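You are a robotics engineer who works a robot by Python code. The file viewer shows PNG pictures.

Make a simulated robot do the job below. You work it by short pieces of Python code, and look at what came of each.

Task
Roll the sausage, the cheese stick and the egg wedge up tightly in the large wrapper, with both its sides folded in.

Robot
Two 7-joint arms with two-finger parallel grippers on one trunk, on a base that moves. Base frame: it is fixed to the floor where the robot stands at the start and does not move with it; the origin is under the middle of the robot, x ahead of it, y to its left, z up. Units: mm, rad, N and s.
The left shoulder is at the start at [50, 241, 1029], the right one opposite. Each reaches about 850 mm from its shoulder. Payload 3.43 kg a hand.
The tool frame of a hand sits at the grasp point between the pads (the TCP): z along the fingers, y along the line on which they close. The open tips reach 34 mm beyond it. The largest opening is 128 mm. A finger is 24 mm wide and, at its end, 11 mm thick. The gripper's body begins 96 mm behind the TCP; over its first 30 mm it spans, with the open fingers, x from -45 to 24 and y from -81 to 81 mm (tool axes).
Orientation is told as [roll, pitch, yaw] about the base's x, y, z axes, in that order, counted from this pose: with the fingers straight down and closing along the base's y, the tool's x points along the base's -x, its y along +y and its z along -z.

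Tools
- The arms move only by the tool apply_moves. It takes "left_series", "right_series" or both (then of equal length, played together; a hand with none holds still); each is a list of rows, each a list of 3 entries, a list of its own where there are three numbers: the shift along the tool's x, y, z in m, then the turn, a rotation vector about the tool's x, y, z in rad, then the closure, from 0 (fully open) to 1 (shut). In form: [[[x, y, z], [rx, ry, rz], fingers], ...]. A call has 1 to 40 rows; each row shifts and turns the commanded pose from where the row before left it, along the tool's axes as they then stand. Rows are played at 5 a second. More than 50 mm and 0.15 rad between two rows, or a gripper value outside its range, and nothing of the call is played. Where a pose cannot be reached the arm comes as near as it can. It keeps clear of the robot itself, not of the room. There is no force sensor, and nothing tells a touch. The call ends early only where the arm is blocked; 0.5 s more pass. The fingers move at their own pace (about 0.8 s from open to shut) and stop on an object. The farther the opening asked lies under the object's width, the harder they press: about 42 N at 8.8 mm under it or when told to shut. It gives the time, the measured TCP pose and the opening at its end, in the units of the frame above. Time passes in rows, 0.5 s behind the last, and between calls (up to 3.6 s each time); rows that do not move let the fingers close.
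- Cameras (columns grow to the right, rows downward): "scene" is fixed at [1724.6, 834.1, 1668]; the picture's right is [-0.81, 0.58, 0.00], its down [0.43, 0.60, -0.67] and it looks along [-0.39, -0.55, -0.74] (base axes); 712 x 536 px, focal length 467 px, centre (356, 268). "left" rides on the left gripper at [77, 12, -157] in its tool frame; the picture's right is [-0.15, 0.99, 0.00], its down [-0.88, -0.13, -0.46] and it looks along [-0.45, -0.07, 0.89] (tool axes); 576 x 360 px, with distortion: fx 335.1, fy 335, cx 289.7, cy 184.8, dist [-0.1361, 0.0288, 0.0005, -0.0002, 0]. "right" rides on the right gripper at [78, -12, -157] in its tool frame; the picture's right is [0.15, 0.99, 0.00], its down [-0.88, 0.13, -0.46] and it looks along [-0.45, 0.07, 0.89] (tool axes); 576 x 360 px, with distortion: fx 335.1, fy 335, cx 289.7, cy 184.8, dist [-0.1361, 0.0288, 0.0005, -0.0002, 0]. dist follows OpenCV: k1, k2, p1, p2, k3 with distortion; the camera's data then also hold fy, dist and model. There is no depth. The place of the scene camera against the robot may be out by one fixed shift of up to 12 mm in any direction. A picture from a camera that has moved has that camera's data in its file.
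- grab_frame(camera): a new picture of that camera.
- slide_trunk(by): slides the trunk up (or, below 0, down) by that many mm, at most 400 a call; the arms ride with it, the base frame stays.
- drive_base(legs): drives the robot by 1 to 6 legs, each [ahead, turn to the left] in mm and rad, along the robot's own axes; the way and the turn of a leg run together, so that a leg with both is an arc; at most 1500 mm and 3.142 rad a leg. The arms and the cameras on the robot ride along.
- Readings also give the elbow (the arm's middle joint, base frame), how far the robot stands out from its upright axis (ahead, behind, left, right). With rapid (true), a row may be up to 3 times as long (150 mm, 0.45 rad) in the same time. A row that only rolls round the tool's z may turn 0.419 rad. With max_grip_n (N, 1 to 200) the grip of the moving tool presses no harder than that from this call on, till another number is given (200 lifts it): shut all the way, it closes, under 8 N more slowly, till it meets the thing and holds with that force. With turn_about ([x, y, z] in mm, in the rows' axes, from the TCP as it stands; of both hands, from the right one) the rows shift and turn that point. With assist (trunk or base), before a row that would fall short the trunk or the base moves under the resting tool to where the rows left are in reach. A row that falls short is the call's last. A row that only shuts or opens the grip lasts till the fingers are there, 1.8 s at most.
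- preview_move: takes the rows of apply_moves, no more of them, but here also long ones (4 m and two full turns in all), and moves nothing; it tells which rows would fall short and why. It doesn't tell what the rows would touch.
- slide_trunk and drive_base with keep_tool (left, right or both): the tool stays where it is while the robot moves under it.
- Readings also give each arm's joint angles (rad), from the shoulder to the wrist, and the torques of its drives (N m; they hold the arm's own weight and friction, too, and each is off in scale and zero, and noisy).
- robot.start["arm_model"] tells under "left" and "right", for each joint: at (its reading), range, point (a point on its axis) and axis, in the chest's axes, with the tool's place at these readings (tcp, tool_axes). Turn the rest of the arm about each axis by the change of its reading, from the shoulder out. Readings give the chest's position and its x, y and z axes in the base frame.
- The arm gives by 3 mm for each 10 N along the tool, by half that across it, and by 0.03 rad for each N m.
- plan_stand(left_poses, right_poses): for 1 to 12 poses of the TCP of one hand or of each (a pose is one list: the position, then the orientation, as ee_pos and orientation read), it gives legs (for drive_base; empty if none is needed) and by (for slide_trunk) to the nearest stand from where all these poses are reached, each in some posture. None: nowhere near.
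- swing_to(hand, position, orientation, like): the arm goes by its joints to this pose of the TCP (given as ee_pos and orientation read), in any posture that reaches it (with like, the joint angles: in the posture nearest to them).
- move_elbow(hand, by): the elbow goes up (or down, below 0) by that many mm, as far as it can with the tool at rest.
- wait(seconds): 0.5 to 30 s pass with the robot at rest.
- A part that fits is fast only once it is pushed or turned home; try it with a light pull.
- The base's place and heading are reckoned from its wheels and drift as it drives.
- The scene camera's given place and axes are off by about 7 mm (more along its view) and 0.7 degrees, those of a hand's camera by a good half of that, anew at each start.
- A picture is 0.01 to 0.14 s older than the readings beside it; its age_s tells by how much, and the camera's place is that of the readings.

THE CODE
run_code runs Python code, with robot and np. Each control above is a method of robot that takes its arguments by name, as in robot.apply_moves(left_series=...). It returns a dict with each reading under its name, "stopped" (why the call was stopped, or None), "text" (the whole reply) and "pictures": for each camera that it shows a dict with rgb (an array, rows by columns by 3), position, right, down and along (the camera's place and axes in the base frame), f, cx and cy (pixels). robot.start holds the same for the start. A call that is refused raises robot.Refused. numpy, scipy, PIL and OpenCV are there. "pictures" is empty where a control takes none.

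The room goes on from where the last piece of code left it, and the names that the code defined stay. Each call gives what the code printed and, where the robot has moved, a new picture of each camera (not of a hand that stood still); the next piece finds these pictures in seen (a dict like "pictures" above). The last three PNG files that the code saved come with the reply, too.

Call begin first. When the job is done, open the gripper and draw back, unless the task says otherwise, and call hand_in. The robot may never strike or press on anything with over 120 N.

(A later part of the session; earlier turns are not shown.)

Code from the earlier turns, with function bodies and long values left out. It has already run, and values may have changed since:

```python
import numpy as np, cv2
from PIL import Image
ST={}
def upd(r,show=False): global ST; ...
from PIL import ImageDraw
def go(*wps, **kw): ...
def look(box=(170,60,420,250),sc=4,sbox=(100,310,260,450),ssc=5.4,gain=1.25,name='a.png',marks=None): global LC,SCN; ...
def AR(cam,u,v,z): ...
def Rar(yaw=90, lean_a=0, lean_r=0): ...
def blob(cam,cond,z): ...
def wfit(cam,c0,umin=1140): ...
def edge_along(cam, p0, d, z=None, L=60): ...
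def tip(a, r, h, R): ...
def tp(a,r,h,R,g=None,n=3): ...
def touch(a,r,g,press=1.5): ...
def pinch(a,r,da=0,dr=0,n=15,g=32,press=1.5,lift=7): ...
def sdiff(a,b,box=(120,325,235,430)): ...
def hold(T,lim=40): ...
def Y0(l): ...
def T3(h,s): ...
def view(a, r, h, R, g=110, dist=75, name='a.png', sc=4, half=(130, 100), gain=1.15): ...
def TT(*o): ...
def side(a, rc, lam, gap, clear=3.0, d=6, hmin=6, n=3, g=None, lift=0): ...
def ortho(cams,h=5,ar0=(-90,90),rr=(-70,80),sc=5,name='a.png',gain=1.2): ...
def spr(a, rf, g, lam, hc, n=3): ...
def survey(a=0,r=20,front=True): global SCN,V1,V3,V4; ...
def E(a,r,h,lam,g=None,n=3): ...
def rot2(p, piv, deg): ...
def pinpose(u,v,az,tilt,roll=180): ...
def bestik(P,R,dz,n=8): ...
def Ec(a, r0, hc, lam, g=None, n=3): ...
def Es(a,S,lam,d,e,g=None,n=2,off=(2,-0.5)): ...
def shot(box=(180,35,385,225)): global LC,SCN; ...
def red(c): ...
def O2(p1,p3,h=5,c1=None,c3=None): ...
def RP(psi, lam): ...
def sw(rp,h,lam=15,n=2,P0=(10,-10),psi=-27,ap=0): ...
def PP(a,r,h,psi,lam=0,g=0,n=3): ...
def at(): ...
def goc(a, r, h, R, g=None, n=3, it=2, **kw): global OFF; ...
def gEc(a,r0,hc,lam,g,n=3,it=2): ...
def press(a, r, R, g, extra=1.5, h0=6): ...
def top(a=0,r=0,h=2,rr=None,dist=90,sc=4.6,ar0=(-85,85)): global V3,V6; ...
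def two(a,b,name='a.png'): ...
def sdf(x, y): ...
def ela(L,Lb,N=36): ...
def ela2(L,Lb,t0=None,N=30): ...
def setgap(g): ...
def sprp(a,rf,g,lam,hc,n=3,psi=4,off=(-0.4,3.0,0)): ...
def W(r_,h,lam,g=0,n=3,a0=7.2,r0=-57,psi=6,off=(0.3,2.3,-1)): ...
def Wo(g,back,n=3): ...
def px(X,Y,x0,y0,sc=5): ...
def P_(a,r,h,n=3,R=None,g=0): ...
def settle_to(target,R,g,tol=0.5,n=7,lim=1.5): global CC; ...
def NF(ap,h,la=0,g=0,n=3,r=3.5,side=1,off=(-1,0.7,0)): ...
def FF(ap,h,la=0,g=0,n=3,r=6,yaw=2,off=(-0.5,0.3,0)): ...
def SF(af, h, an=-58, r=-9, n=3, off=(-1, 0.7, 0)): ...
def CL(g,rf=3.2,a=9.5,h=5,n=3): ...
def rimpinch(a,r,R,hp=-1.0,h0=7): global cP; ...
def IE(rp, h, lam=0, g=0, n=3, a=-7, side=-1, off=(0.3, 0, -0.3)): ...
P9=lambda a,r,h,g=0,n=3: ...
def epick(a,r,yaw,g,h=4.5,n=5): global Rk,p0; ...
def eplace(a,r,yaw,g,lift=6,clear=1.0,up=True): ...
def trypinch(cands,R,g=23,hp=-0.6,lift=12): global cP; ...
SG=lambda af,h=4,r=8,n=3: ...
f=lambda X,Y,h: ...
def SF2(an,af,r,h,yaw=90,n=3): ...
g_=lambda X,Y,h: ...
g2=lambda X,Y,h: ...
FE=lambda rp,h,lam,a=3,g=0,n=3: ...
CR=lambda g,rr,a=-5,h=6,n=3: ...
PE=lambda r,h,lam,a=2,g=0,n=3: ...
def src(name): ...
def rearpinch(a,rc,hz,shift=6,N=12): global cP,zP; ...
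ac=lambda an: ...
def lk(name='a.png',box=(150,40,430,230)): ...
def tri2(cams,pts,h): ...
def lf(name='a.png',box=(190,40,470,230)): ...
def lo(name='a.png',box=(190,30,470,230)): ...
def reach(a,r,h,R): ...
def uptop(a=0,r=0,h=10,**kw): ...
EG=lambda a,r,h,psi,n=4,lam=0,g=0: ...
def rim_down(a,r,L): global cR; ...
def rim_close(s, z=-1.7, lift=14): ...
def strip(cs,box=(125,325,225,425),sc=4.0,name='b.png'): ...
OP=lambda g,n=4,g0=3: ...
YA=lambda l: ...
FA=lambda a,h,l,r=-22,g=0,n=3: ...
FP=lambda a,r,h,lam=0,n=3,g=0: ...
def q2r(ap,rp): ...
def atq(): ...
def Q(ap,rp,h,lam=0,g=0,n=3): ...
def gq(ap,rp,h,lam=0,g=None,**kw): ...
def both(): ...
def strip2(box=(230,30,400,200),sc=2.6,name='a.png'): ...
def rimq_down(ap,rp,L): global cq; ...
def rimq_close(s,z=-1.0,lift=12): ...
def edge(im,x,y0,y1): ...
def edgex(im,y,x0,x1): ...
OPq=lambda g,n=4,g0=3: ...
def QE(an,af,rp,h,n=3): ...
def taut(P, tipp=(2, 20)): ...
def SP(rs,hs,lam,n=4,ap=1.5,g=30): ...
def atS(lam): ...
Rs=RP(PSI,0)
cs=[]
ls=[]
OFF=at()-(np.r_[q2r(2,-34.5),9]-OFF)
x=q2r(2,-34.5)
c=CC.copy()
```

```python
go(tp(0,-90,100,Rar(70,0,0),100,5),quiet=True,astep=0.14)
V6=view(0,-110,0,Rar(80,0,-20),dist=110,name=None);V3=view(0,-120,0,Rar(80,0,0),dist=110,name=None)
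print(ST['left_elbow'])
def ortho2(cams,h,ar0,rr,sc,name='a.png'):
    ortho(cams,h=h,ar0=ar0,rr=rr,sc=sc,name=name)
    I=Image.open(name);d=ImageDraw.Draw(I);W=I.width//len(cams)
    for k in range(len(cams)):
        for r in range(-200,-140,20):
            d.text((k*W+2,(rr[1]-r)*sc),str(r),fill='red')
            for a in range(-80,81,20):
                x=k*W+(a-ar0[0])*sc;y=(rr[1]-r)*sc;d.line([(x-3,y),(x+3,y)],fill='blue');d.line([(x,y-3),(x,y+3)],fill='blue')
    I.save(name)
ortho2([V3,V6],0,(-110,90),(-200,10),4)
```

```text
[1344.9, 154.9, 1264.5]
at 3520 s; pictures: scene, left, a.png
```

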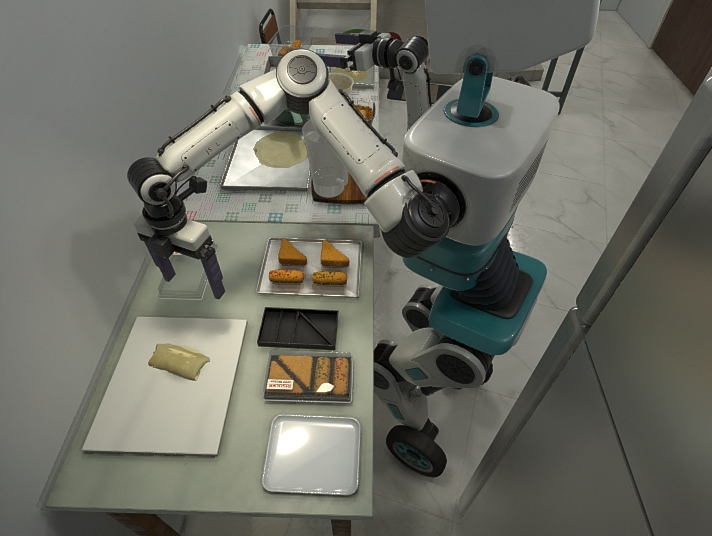

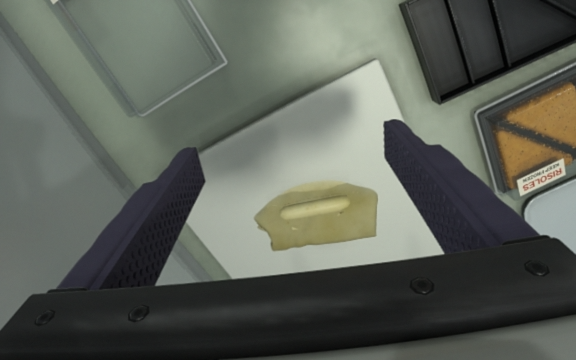

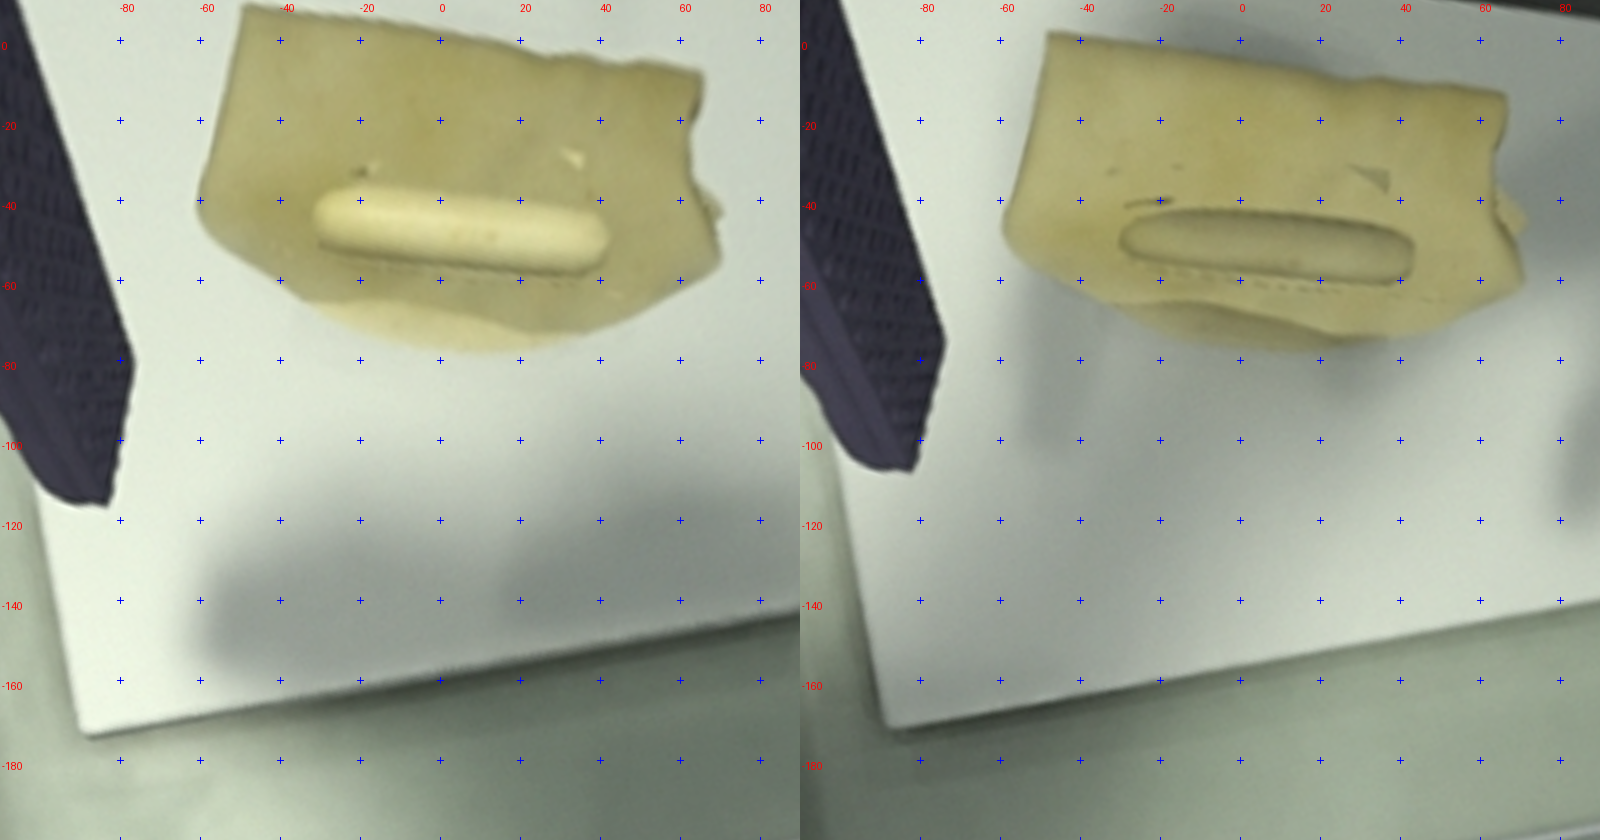

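```python
O=np.array([6.0,-24.5]);PSI=-7.0;Rs=RP(PSI,0)
go(tp(3,-45,90,Rs,84,6),quiet=True,astep=0.12,max_grip_n=200);setgap(84)
gq(6,-17,25,0,84,n=4,it=2)
gq(6,-17,7,0,84,n=4,it=1)
x=q2r(6,-17);settle_to([x[0],x[1],0.6],Rs,84,lim=1.5);print(atq(),ST['left_elbow'])
OFF=at()-CC;h0=atq()[2]
cs=[];ls=[];both()
FF=lambda rf,h,g,n=4: Q(6,rf+g/2,h,0,g,n)
go(FF(-51,h0,70),quiet=True,max_grip_n=20);both()
go(FF(-43,h0,60),quiet=True);print(atq(),ST['left_finger_gap']);both()
strip(ls,box=(190,30,390,230),sc=3.0,name='a.png');strip(cs,box=(135,305,225,395),sc=6.5)
```

```text
gap set 84.0
at [ 10.5 -43.3  24.8] off [2.1 1.5 5. ] gap 84.0
 q [  6.8 -18.1  24.8]
at [  8.7 -41.8   5.7] off [0.9 1.8 3.7] gap 84.0
 q [  4.8 -16.8   5.7]
settled [ 10.6 -42.1   0.7]
[  6.7 -16.9   0.7] [1479.9, 194.6, 1232.3]
[  5.3 -11.7  -1.1] 64.2
at 3532 s; pictures: scene, left, a.png, b.png
```

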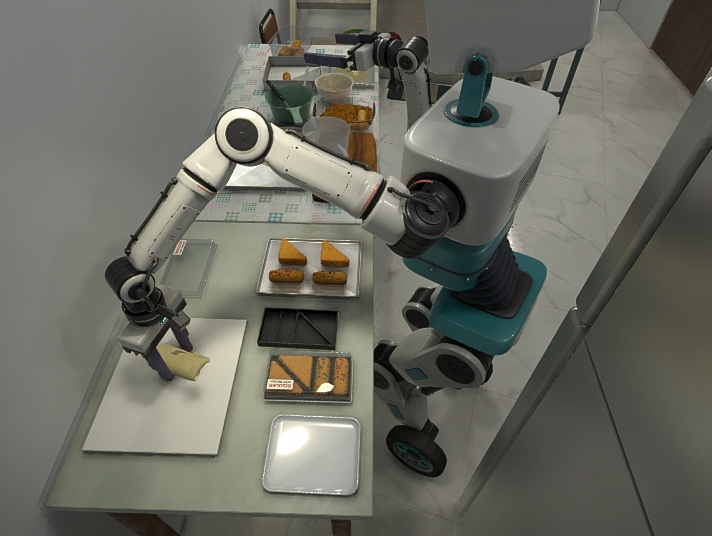

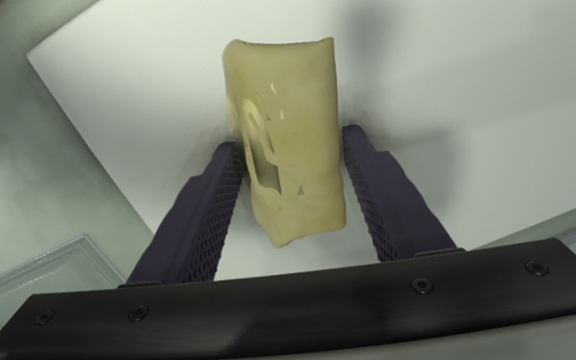

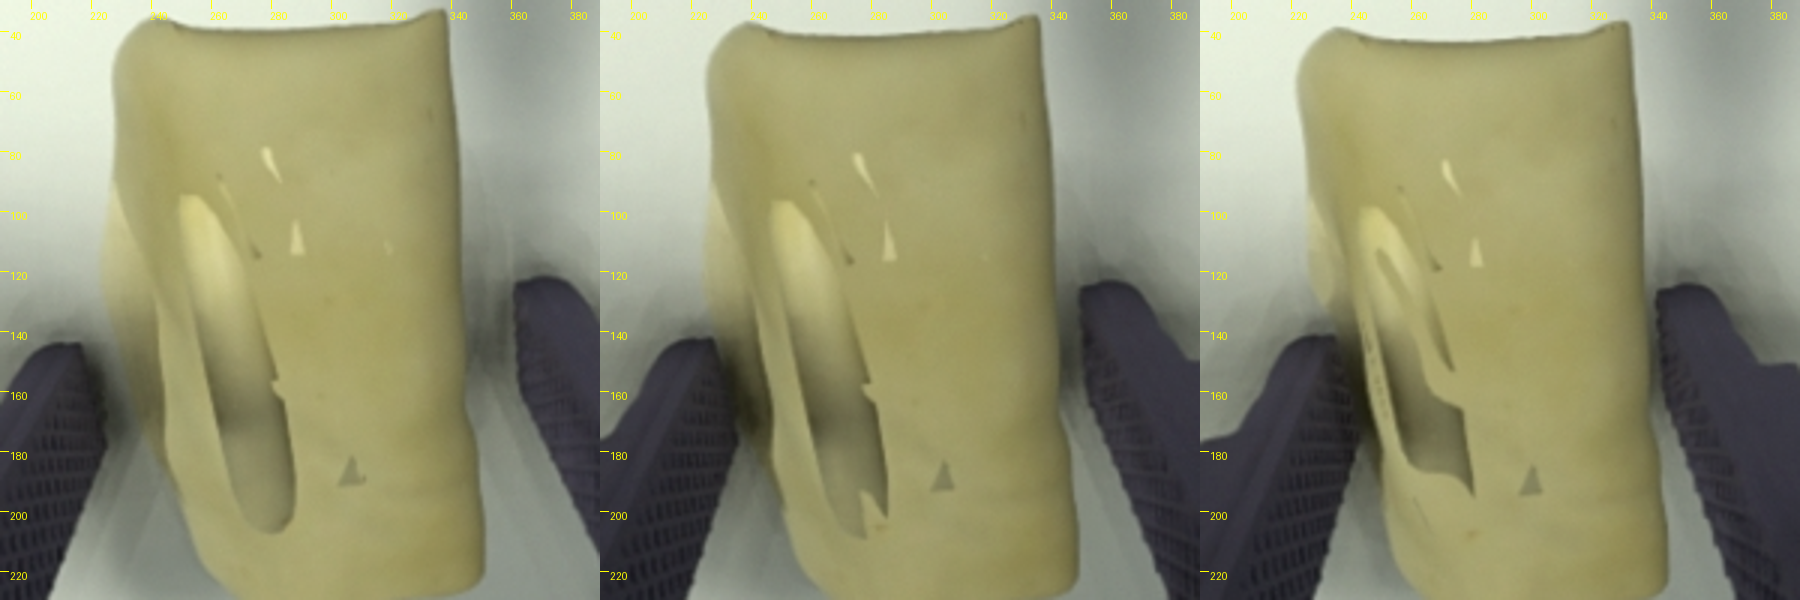

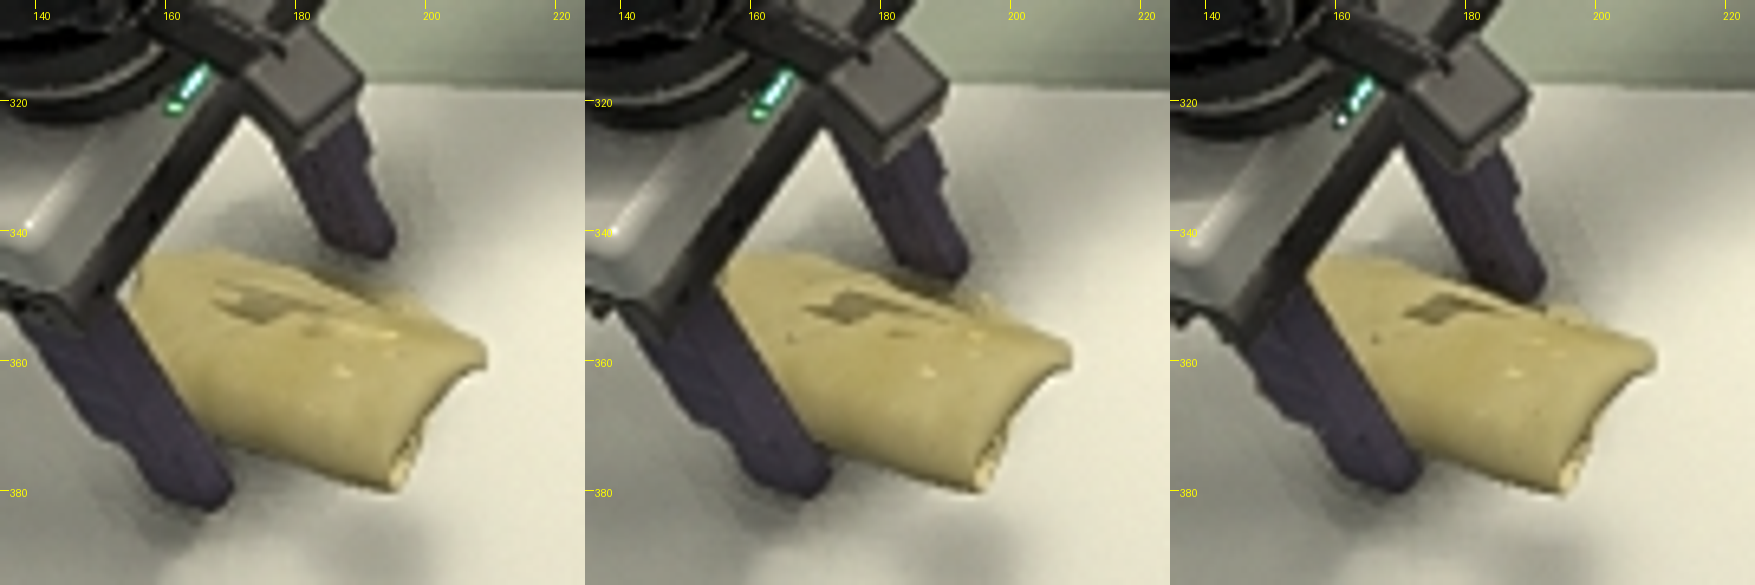

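```python
cs=[];ls=[]
for rf,h_ in [(-41,2),(-39.5,8),(-38,15),(-36,22)]:
    go(FF(rf,h_,64,5),quiet=True);p=atq();print(p,ST['left_finger_gap'],p[1]-ST['left_finger_gap']/2);both()
strip(ls,box=(200,30,360,230),sc=2.9,name='a.png');strip(cs,box=(135,305,225,395),sc=5)
```

```text
[ 5.8 -9.1  2.6] 68.6 -43.4
[ 6.1 -6.5  7.4] 64.4 -38.7
[ 5.  -5.9 15.2] 64.4 -38.1
[ 5.4 -3.6 21.8] 64.4 -35.800000000000004
at 3539 s; pictures: scene, left, a.png, b.png
```

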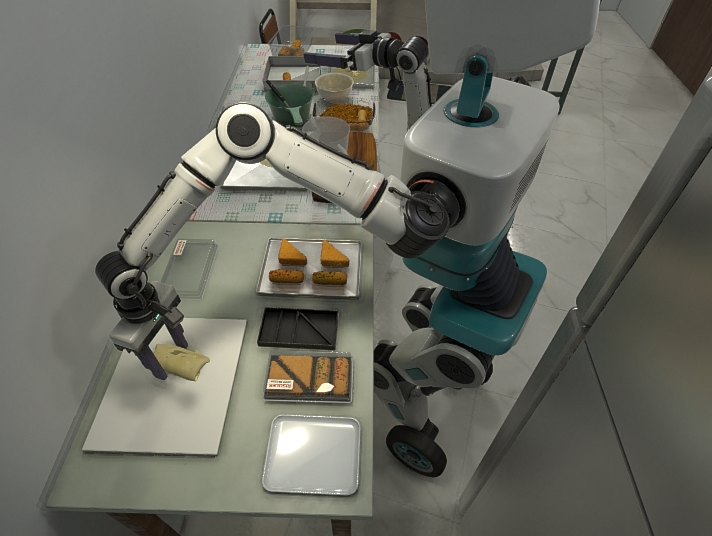

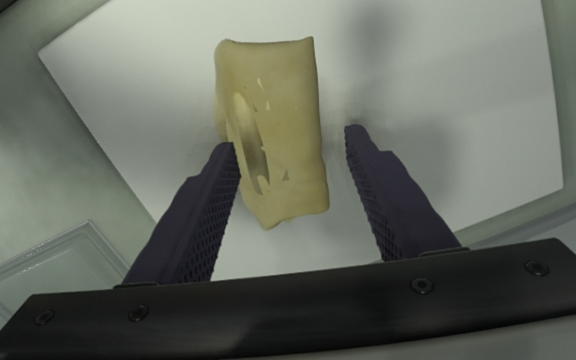

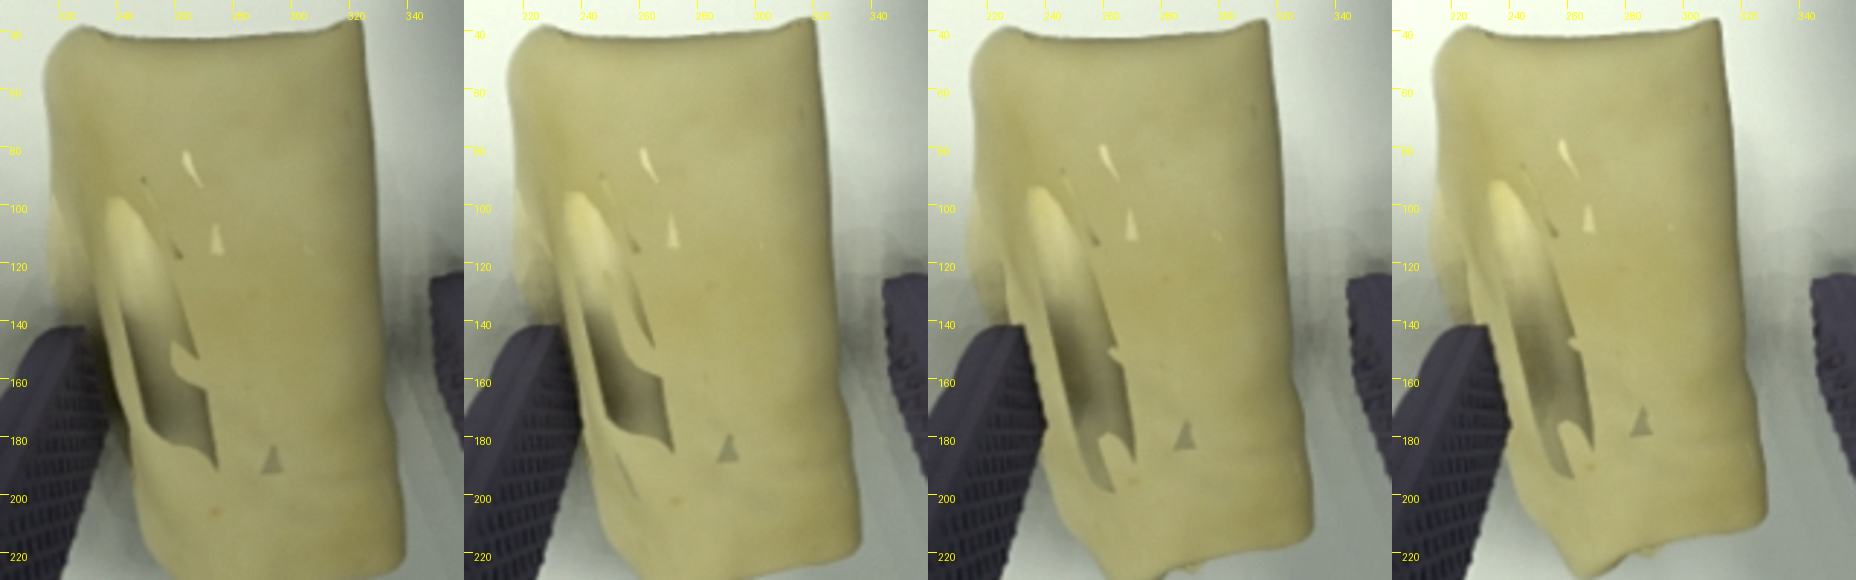

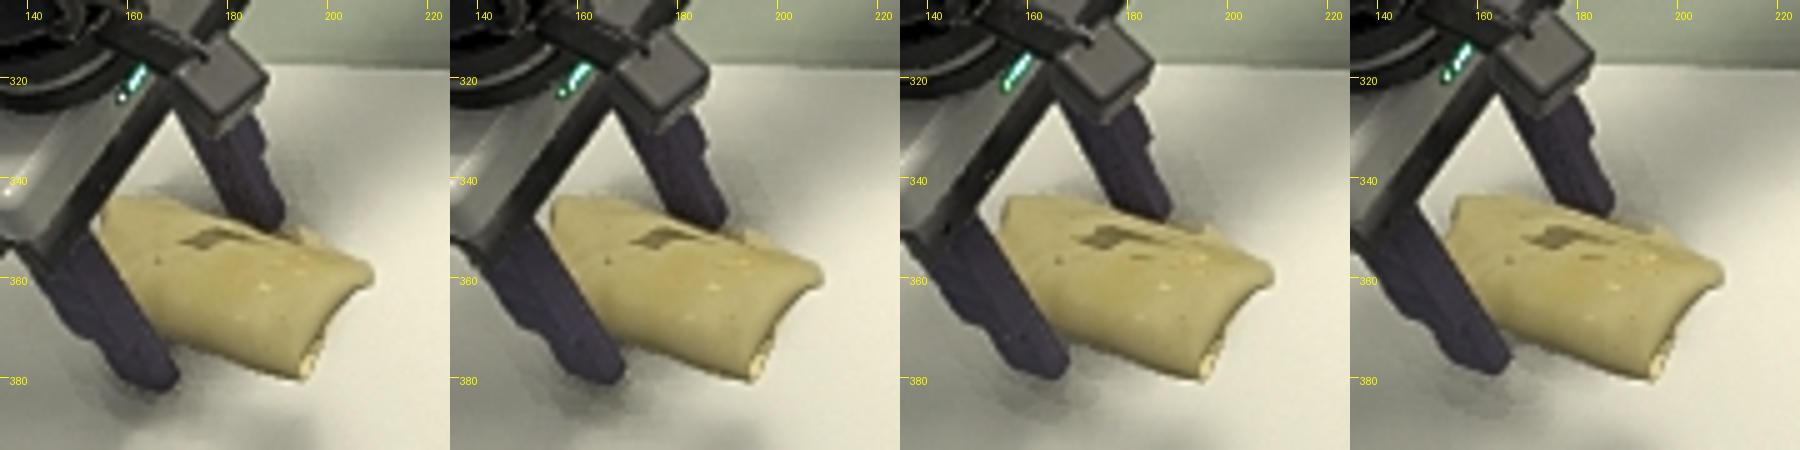

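```python
def EE(re,he,g,lam=-17,n=4,ap=6):
    l=np.radians(lam);return Q(ap,re+g/2*np.cos(l),he+g/2*np.sin(l),lam,g,n)
def atE(lam=-17):
    l=np.radians(lam);p=atq();g=ST['left_finger_gap'];return np.round([p[0],p[1]-g/2*np.cos(l),p[2]-g/2*np.sin(l),g],1)
go(Q(6,-3,45,0,40,4),quiet=True,max_grip_n=200)
go(Q(6,-1,40,-17,38,4),quiet=True);setgap(38)
gq(6,-1,26,-17,38,n=4,it=2)
cs=[];ls=[]
for he in (22,17,15,13.5):
    go(EE(-19.5,he,38,n=3),quiet=True);print(he,atE())
both()
for re,g in [(-13,31),(-6,23)]:
    go(EE(re,13.5,g,n=5),quiet=True,max_grip_n=10);print(atE());both()
strip(ls,box=(190,30,370,230),sc=3.4,name='a.png');strip(cs,box=(135,305,225,395),sc=6.5)
```

```text
gap set 38.1
at [ 11.8 -26.6  25.4] off [1.2 1.2 3.9] gap 38.1
 q [ 6.  -1.4 25.4]
22 [  5.2 -18.6  22.4  38.1]
17 [  7.2 -19.2  18.4  38.1]
15 [  5.6 -19.3  15.6  38.1]
13.5 [  5.7 -19.2  15.2  38.1]
[  6.5 -11.5  15.9  29.1]
[ 6.  -5.7 15.9 22.3]
at 3550 s; pictures: scene, left, a.png, b.png
```

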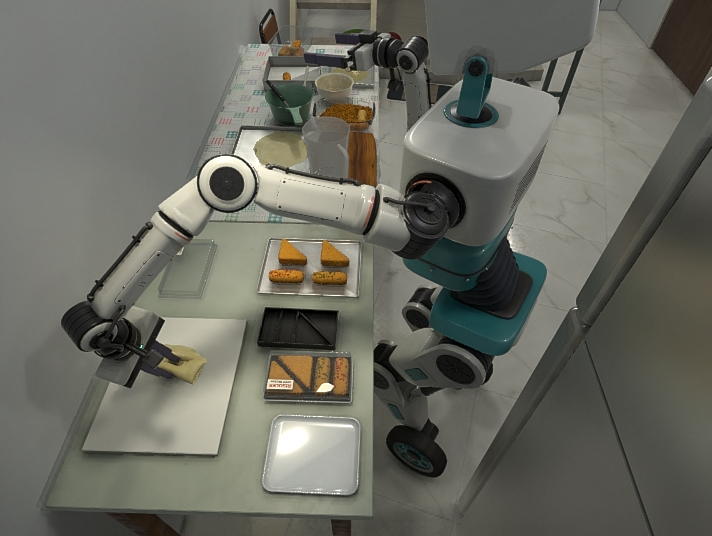

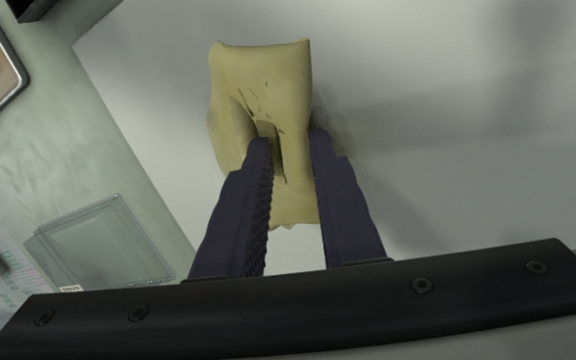

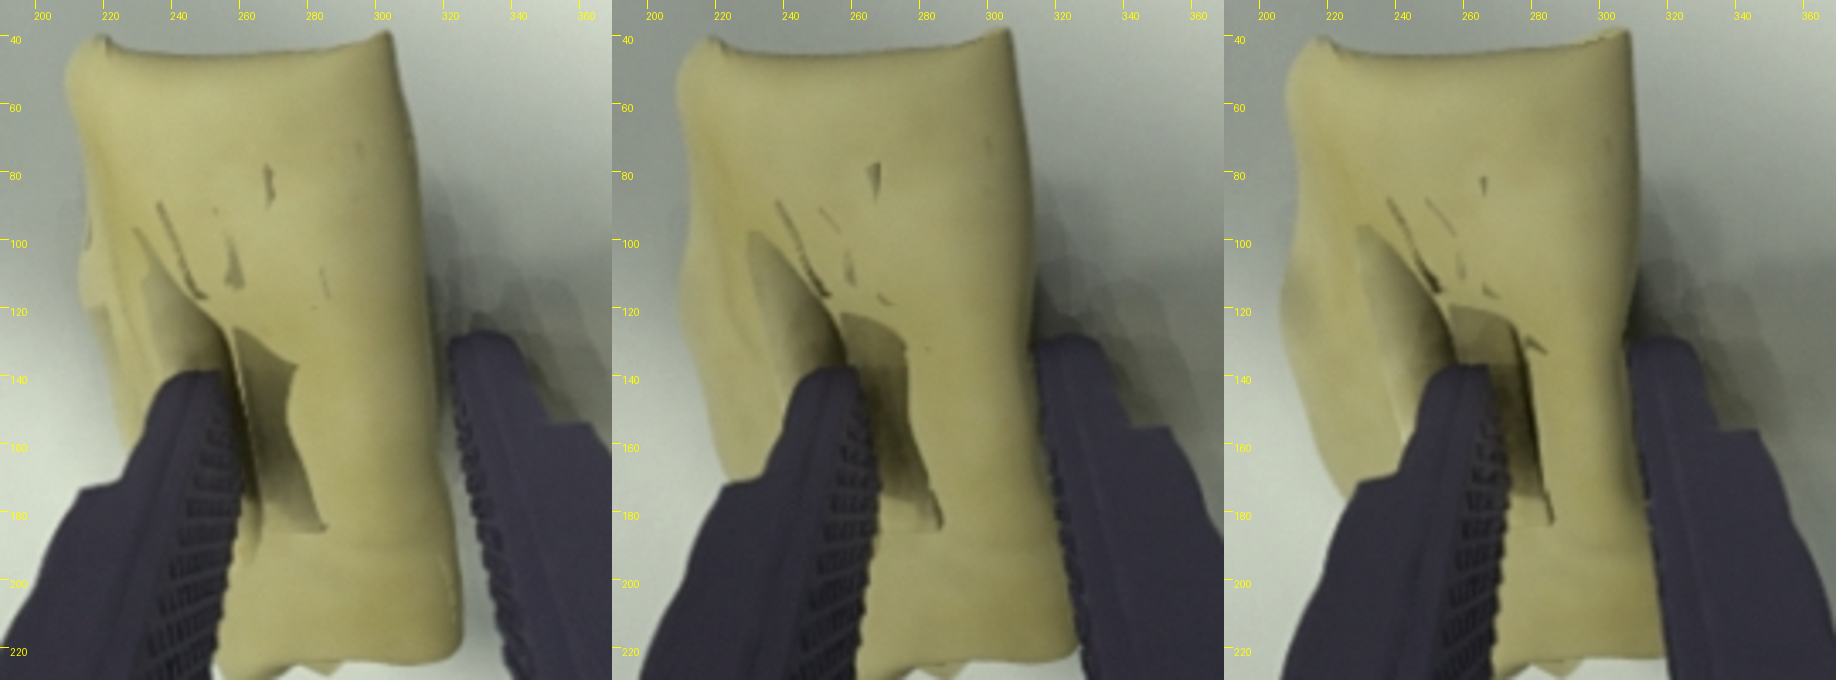

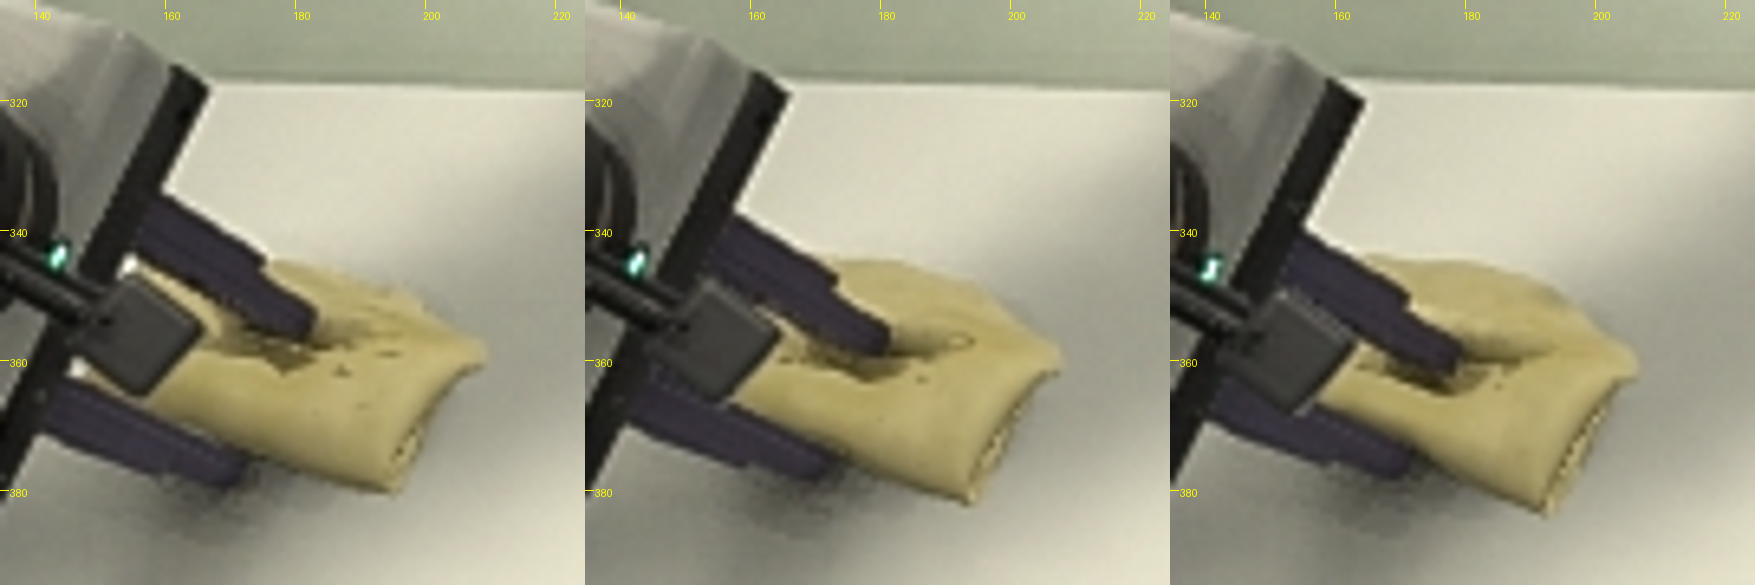

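```python
cs=[];ls=[]
go(EE(-7,19,26,n=4),quiet=True,max_grip_n=200);both()
go(EE(-8,30,36,n=4),quiet=True);both()
go(EE(-8,55,40,n=4),quiet=True);both()
strip(cs,box=(135,305,225,395),sc=6.5)
uptop(5,-30,h=12,rr=(-95,25),sc=5.2)
```

```text
at 3560 s; pictures: scene, left, b.png, a.png
```

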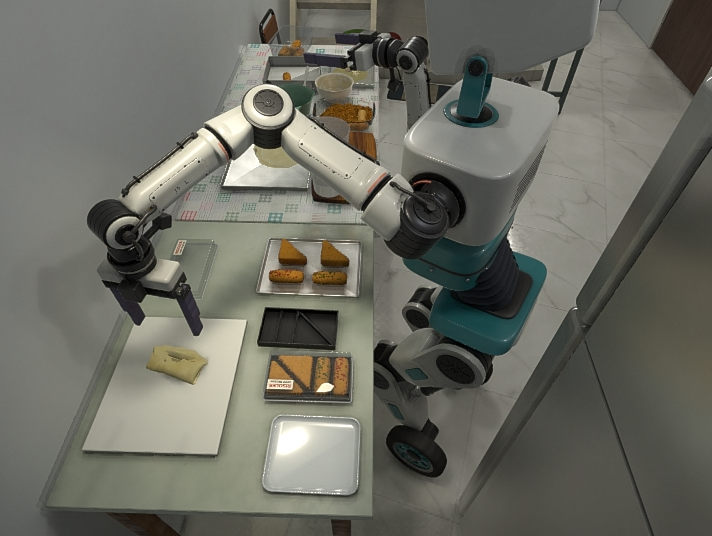

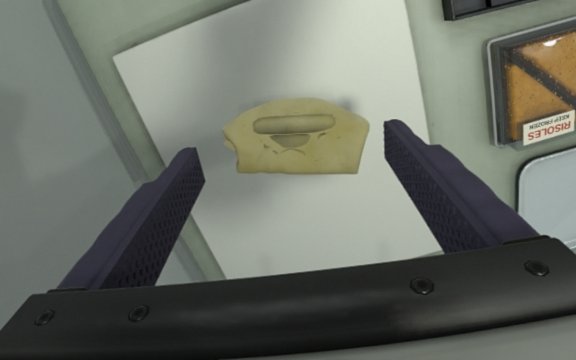

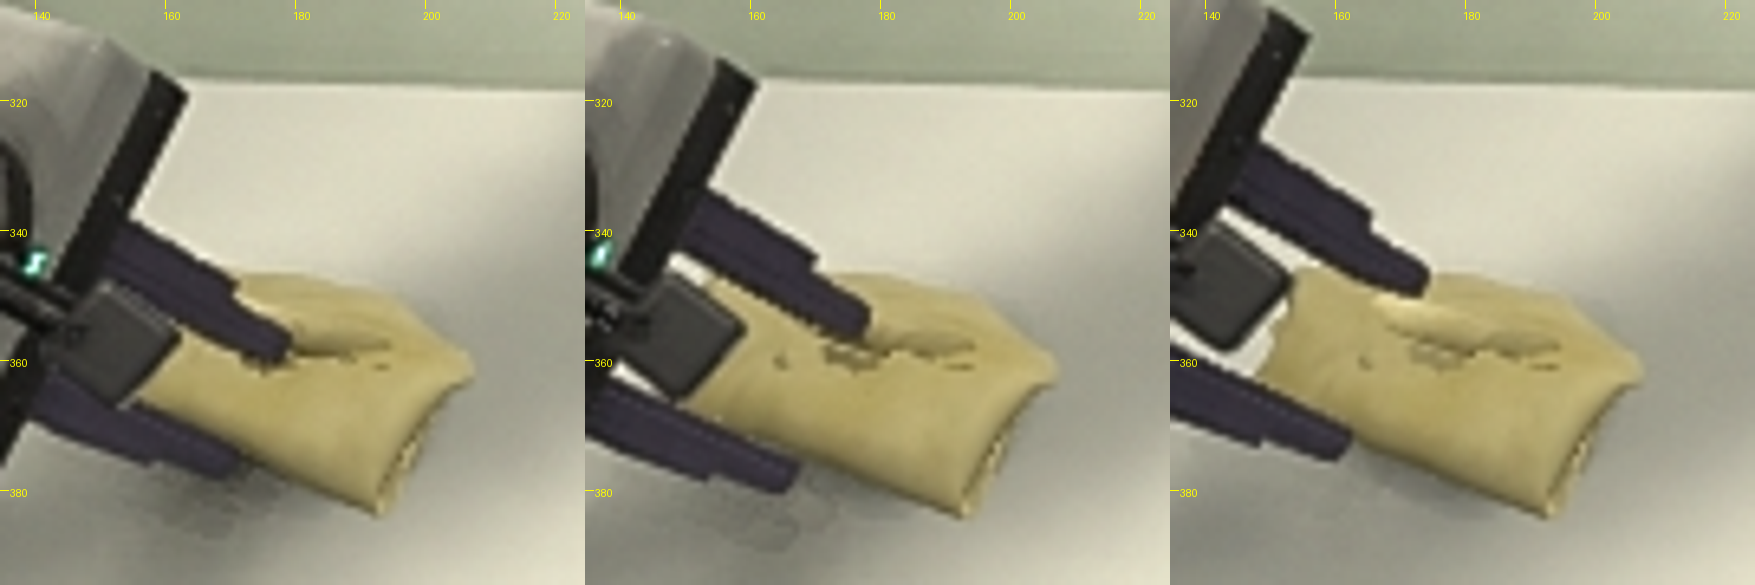

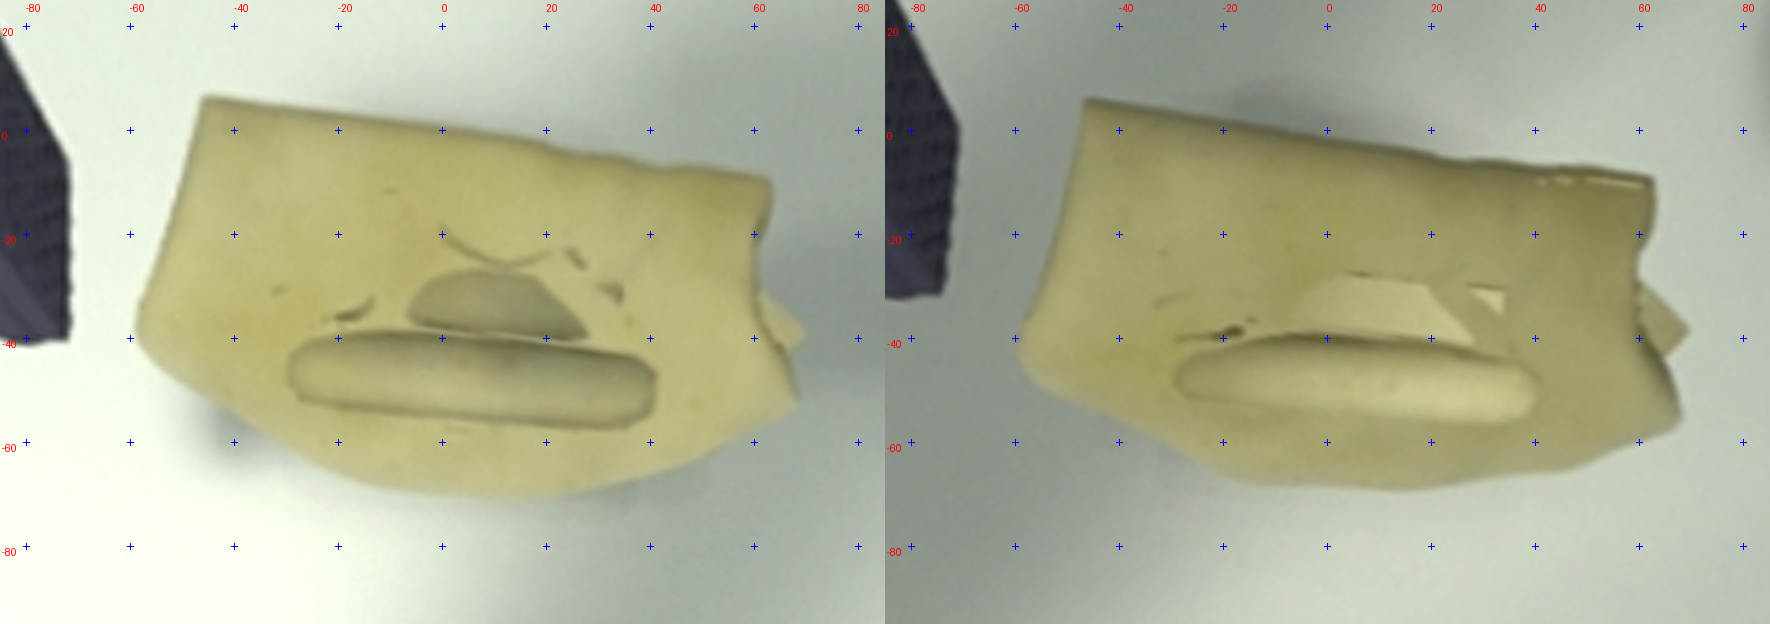

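```python
O=np.array([7.0,-19.0]);PSI=-5.0   # sausage centre at r'=-28.3, tail rim at r'=-51
go(tp(8,-70,90,RP(PSI,0),30,6),quiet=True,astep=0.12,max_grip_n=200);print(ST['left_elbow'])
if ST['left_elbow'][2]<1230: upd(robot.move_elbow(hand='left',by=120));print(ST['left_elbow'])
go(Q(5,-55,60,15,30,4),quiet=True);print(ST['left_elbow'])
go(Q(5,-50,45,30,30,4),quiet=True);print(ST['left_elbow']);setgap(30)
gq(5,-48,28,30,30,n=4,it=2)
gq(5,-48,15,30,30,n=4,it=2);print(atE(30),ST['left_elbow'])
look(box=(200,30,400,230),sc=4,sbox=(135,305,225,395),ssc=8)
```

```text
[1427.0, 181.8, 1266.3]
[1368.6, 142.8, 1232.9]
[1342.1, 170.4, 928.4]
gap set 29.8
at [  9.4 -67.6  28.2] off [1.4 0.9 5.9] gap 29.8
 q [  6.6 -48.2  28.2]
at [  8.1 -67.7  14.5] off [1.2 1.3 4.7] gap 29.8
 q [  5.3 -48.4  14.5]
[  5.3 -61.3   7.   29.8] [1337.5, 178.1, 914.7]
at 3572 s; pictures: scene, left, a.png
```

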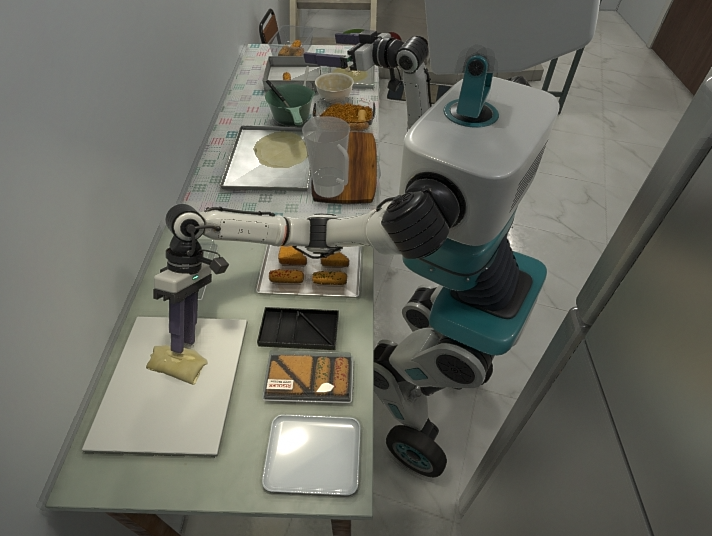

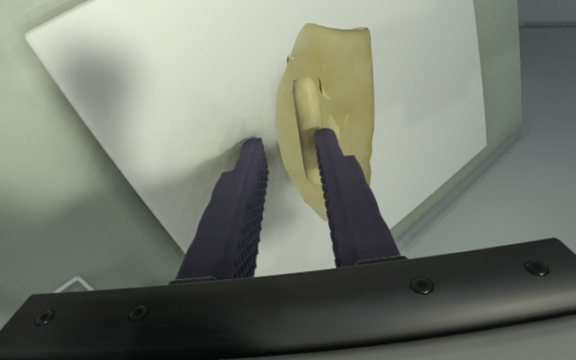

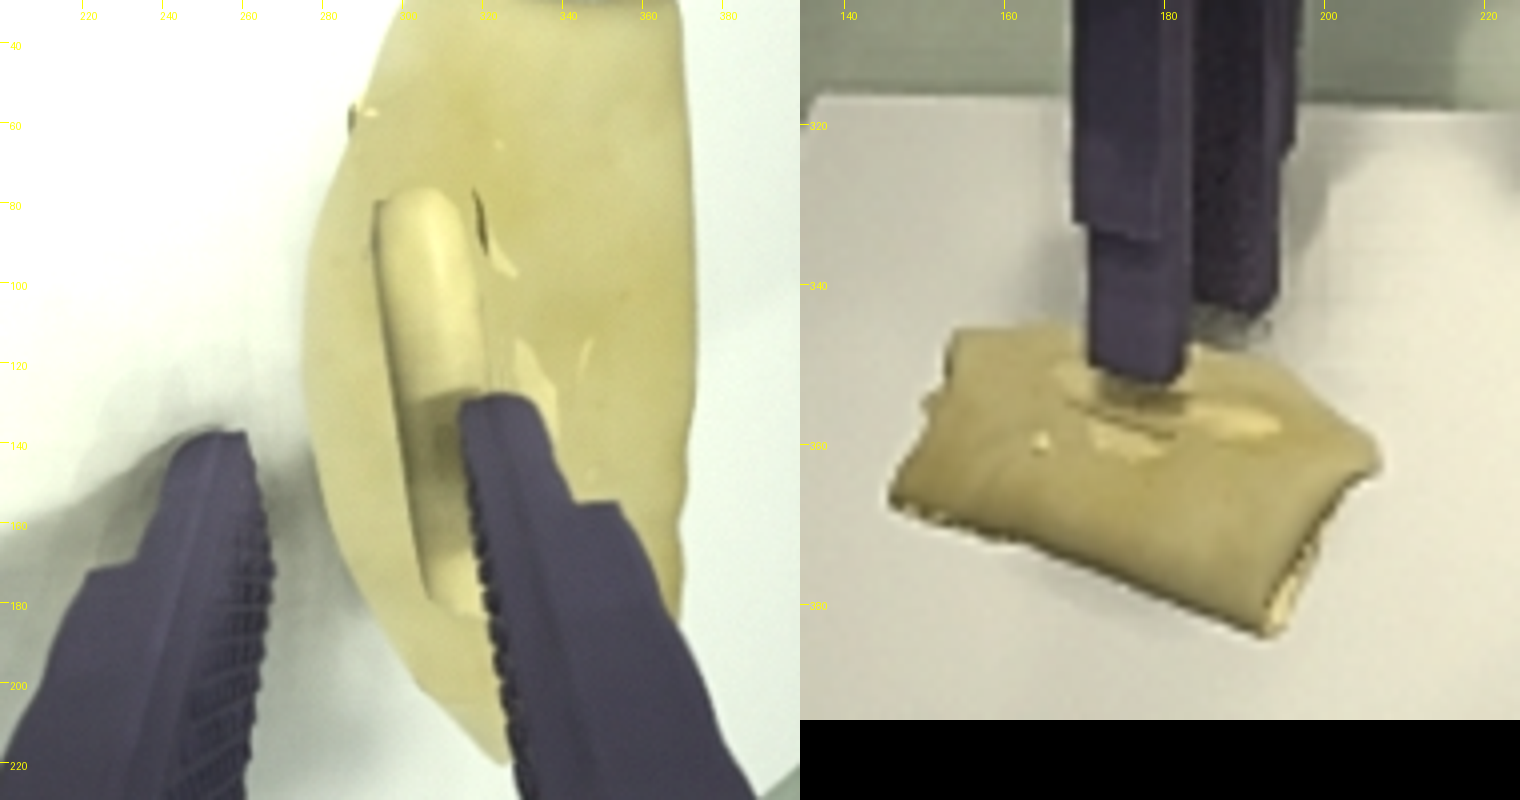

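```python
cs=[];ls=[]
for re,he in [(-54,6.3),(-46,6.5),(-44,12)]:
    go(EE(re,he,30,30,4,5),quiet=True);print(atE(30),ST['left_elbow']);both()
strip(ls,box=(220,30,390,230),sc=3.6,name='a.png');strip(cs,box=(135,305,225,395),sc=6.5)
```

```text
[  4.4 -52.8   6.1  29.8] [1340.3, 179.9, 917.3]
[  4.9 -45.2   7.9  29.8] [1347.7, 182.3, 915.2]
[  5.2 -43.8  12.2  29.8] [1350.0, 180.5, 919.5]
at 3575 s; pictures: scene, left, a.png, b.png
```

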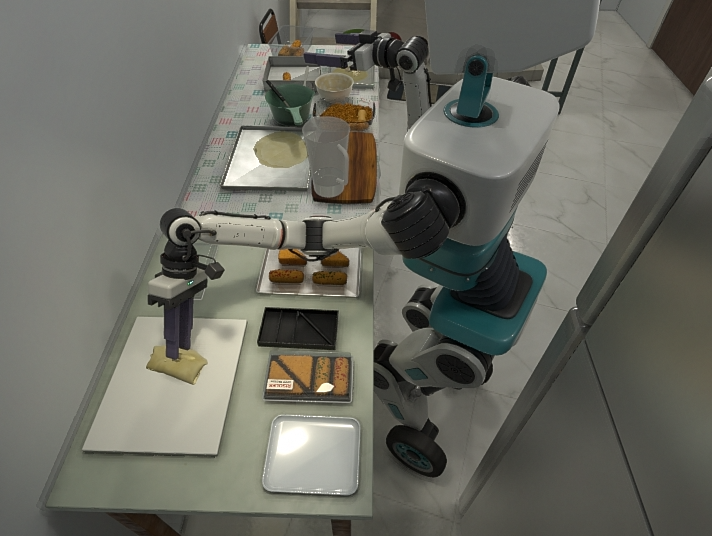

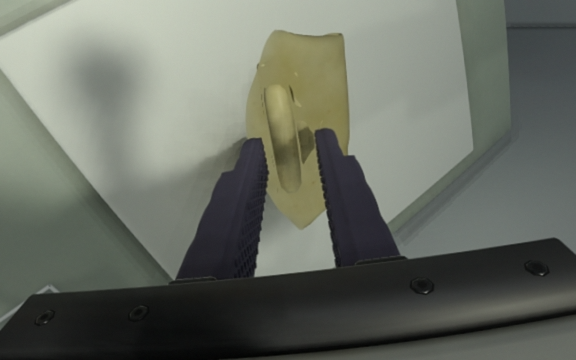

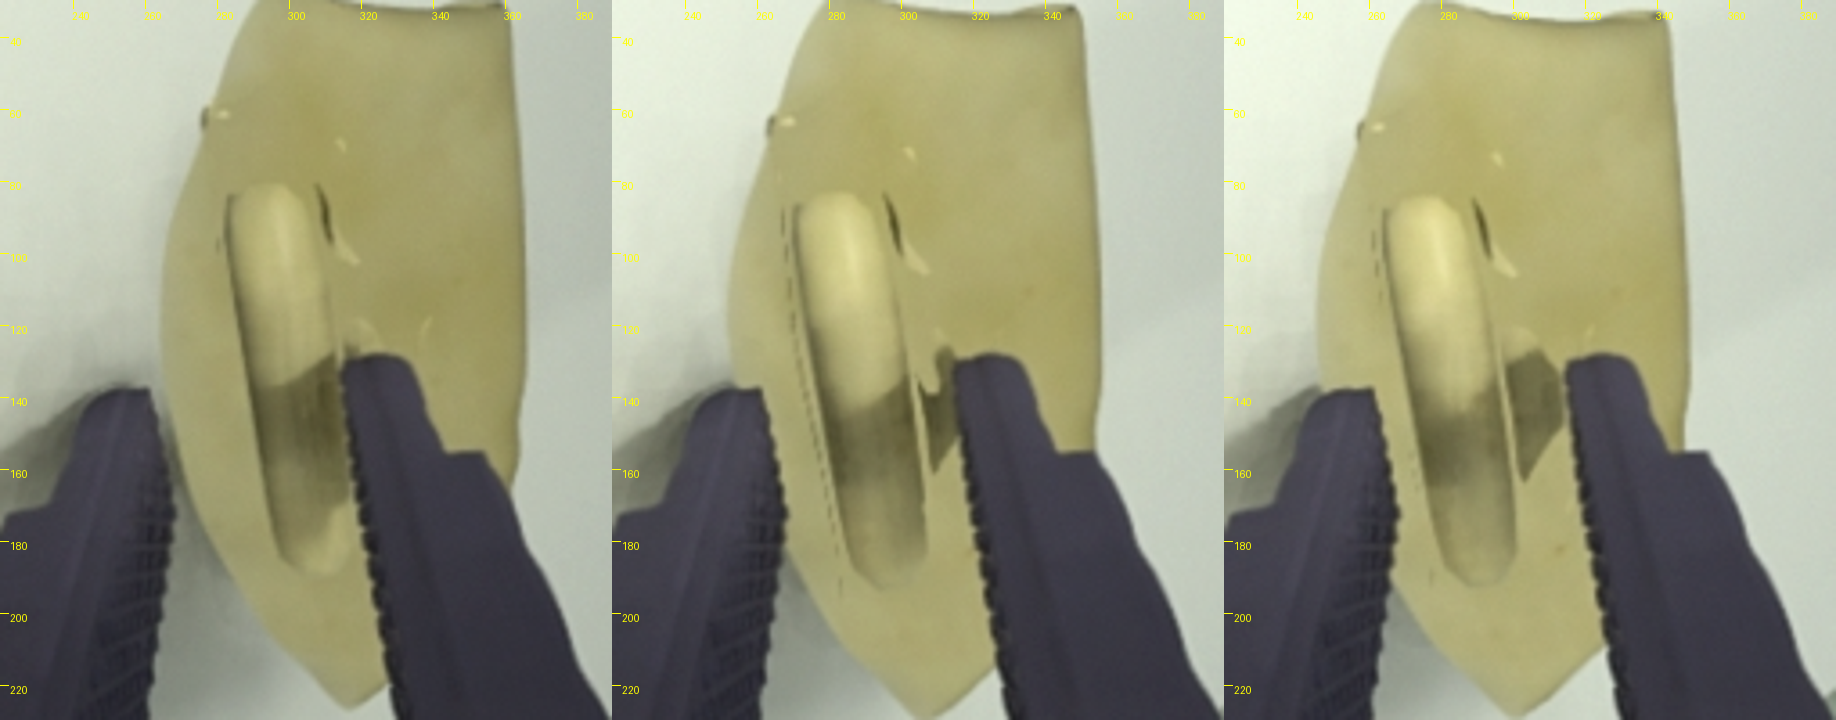

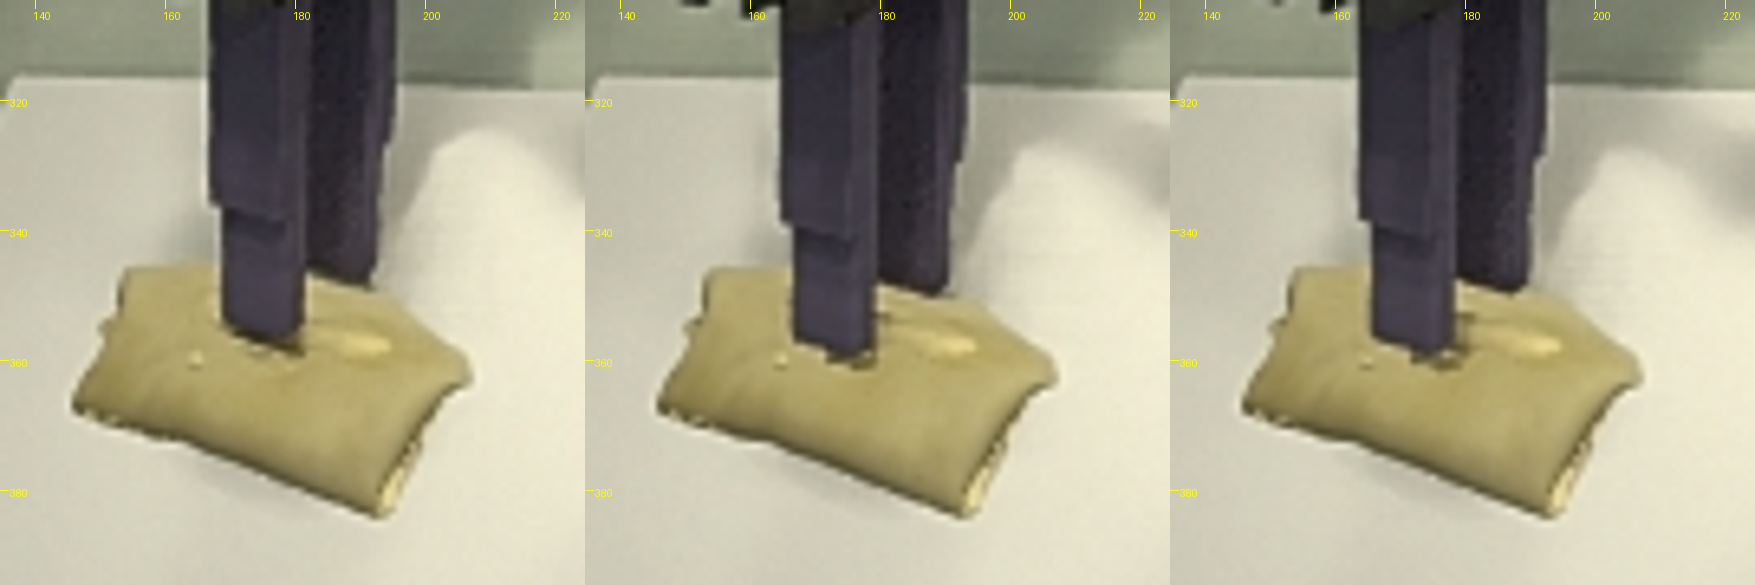

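```python
go(EE(-52,25,40,30,3,5),EE(-58,35,60,12,5,5),quiet=True,max_grip_n=200);setgap(64);print(ST['left_elbow'])
upd(robot.move_elbow(hand='left',by=200));print(ST['left_elbow'])
l=np.radians(12)
gq(5,-58+32*np.cos(l),22+32*np.sin(l),12,64,n=4,it=2)
gq(5,-58+32*np.cos(l),12+32*np.sin(l),12,64,n=4,it=1)
print(atE(12))
```

```text
gap set 64.3
[1401.2, 157.0, 980.0]
[1390.0, 131.5, 1184.5]
at [ 10.5 -45.1  29.1] off [0.8 2.6 5.5] gap 64.3
 q [  5.8 -25.7  29.1]
at [ 11.3 -45.4  19.1] off [2.4 3.2 6. ] gap 64.3
 q [  6.6 -25.9  19.1]
[  6.6 -57.3  12.4  64.3]
at 3582 s; pictures: scene, left
```

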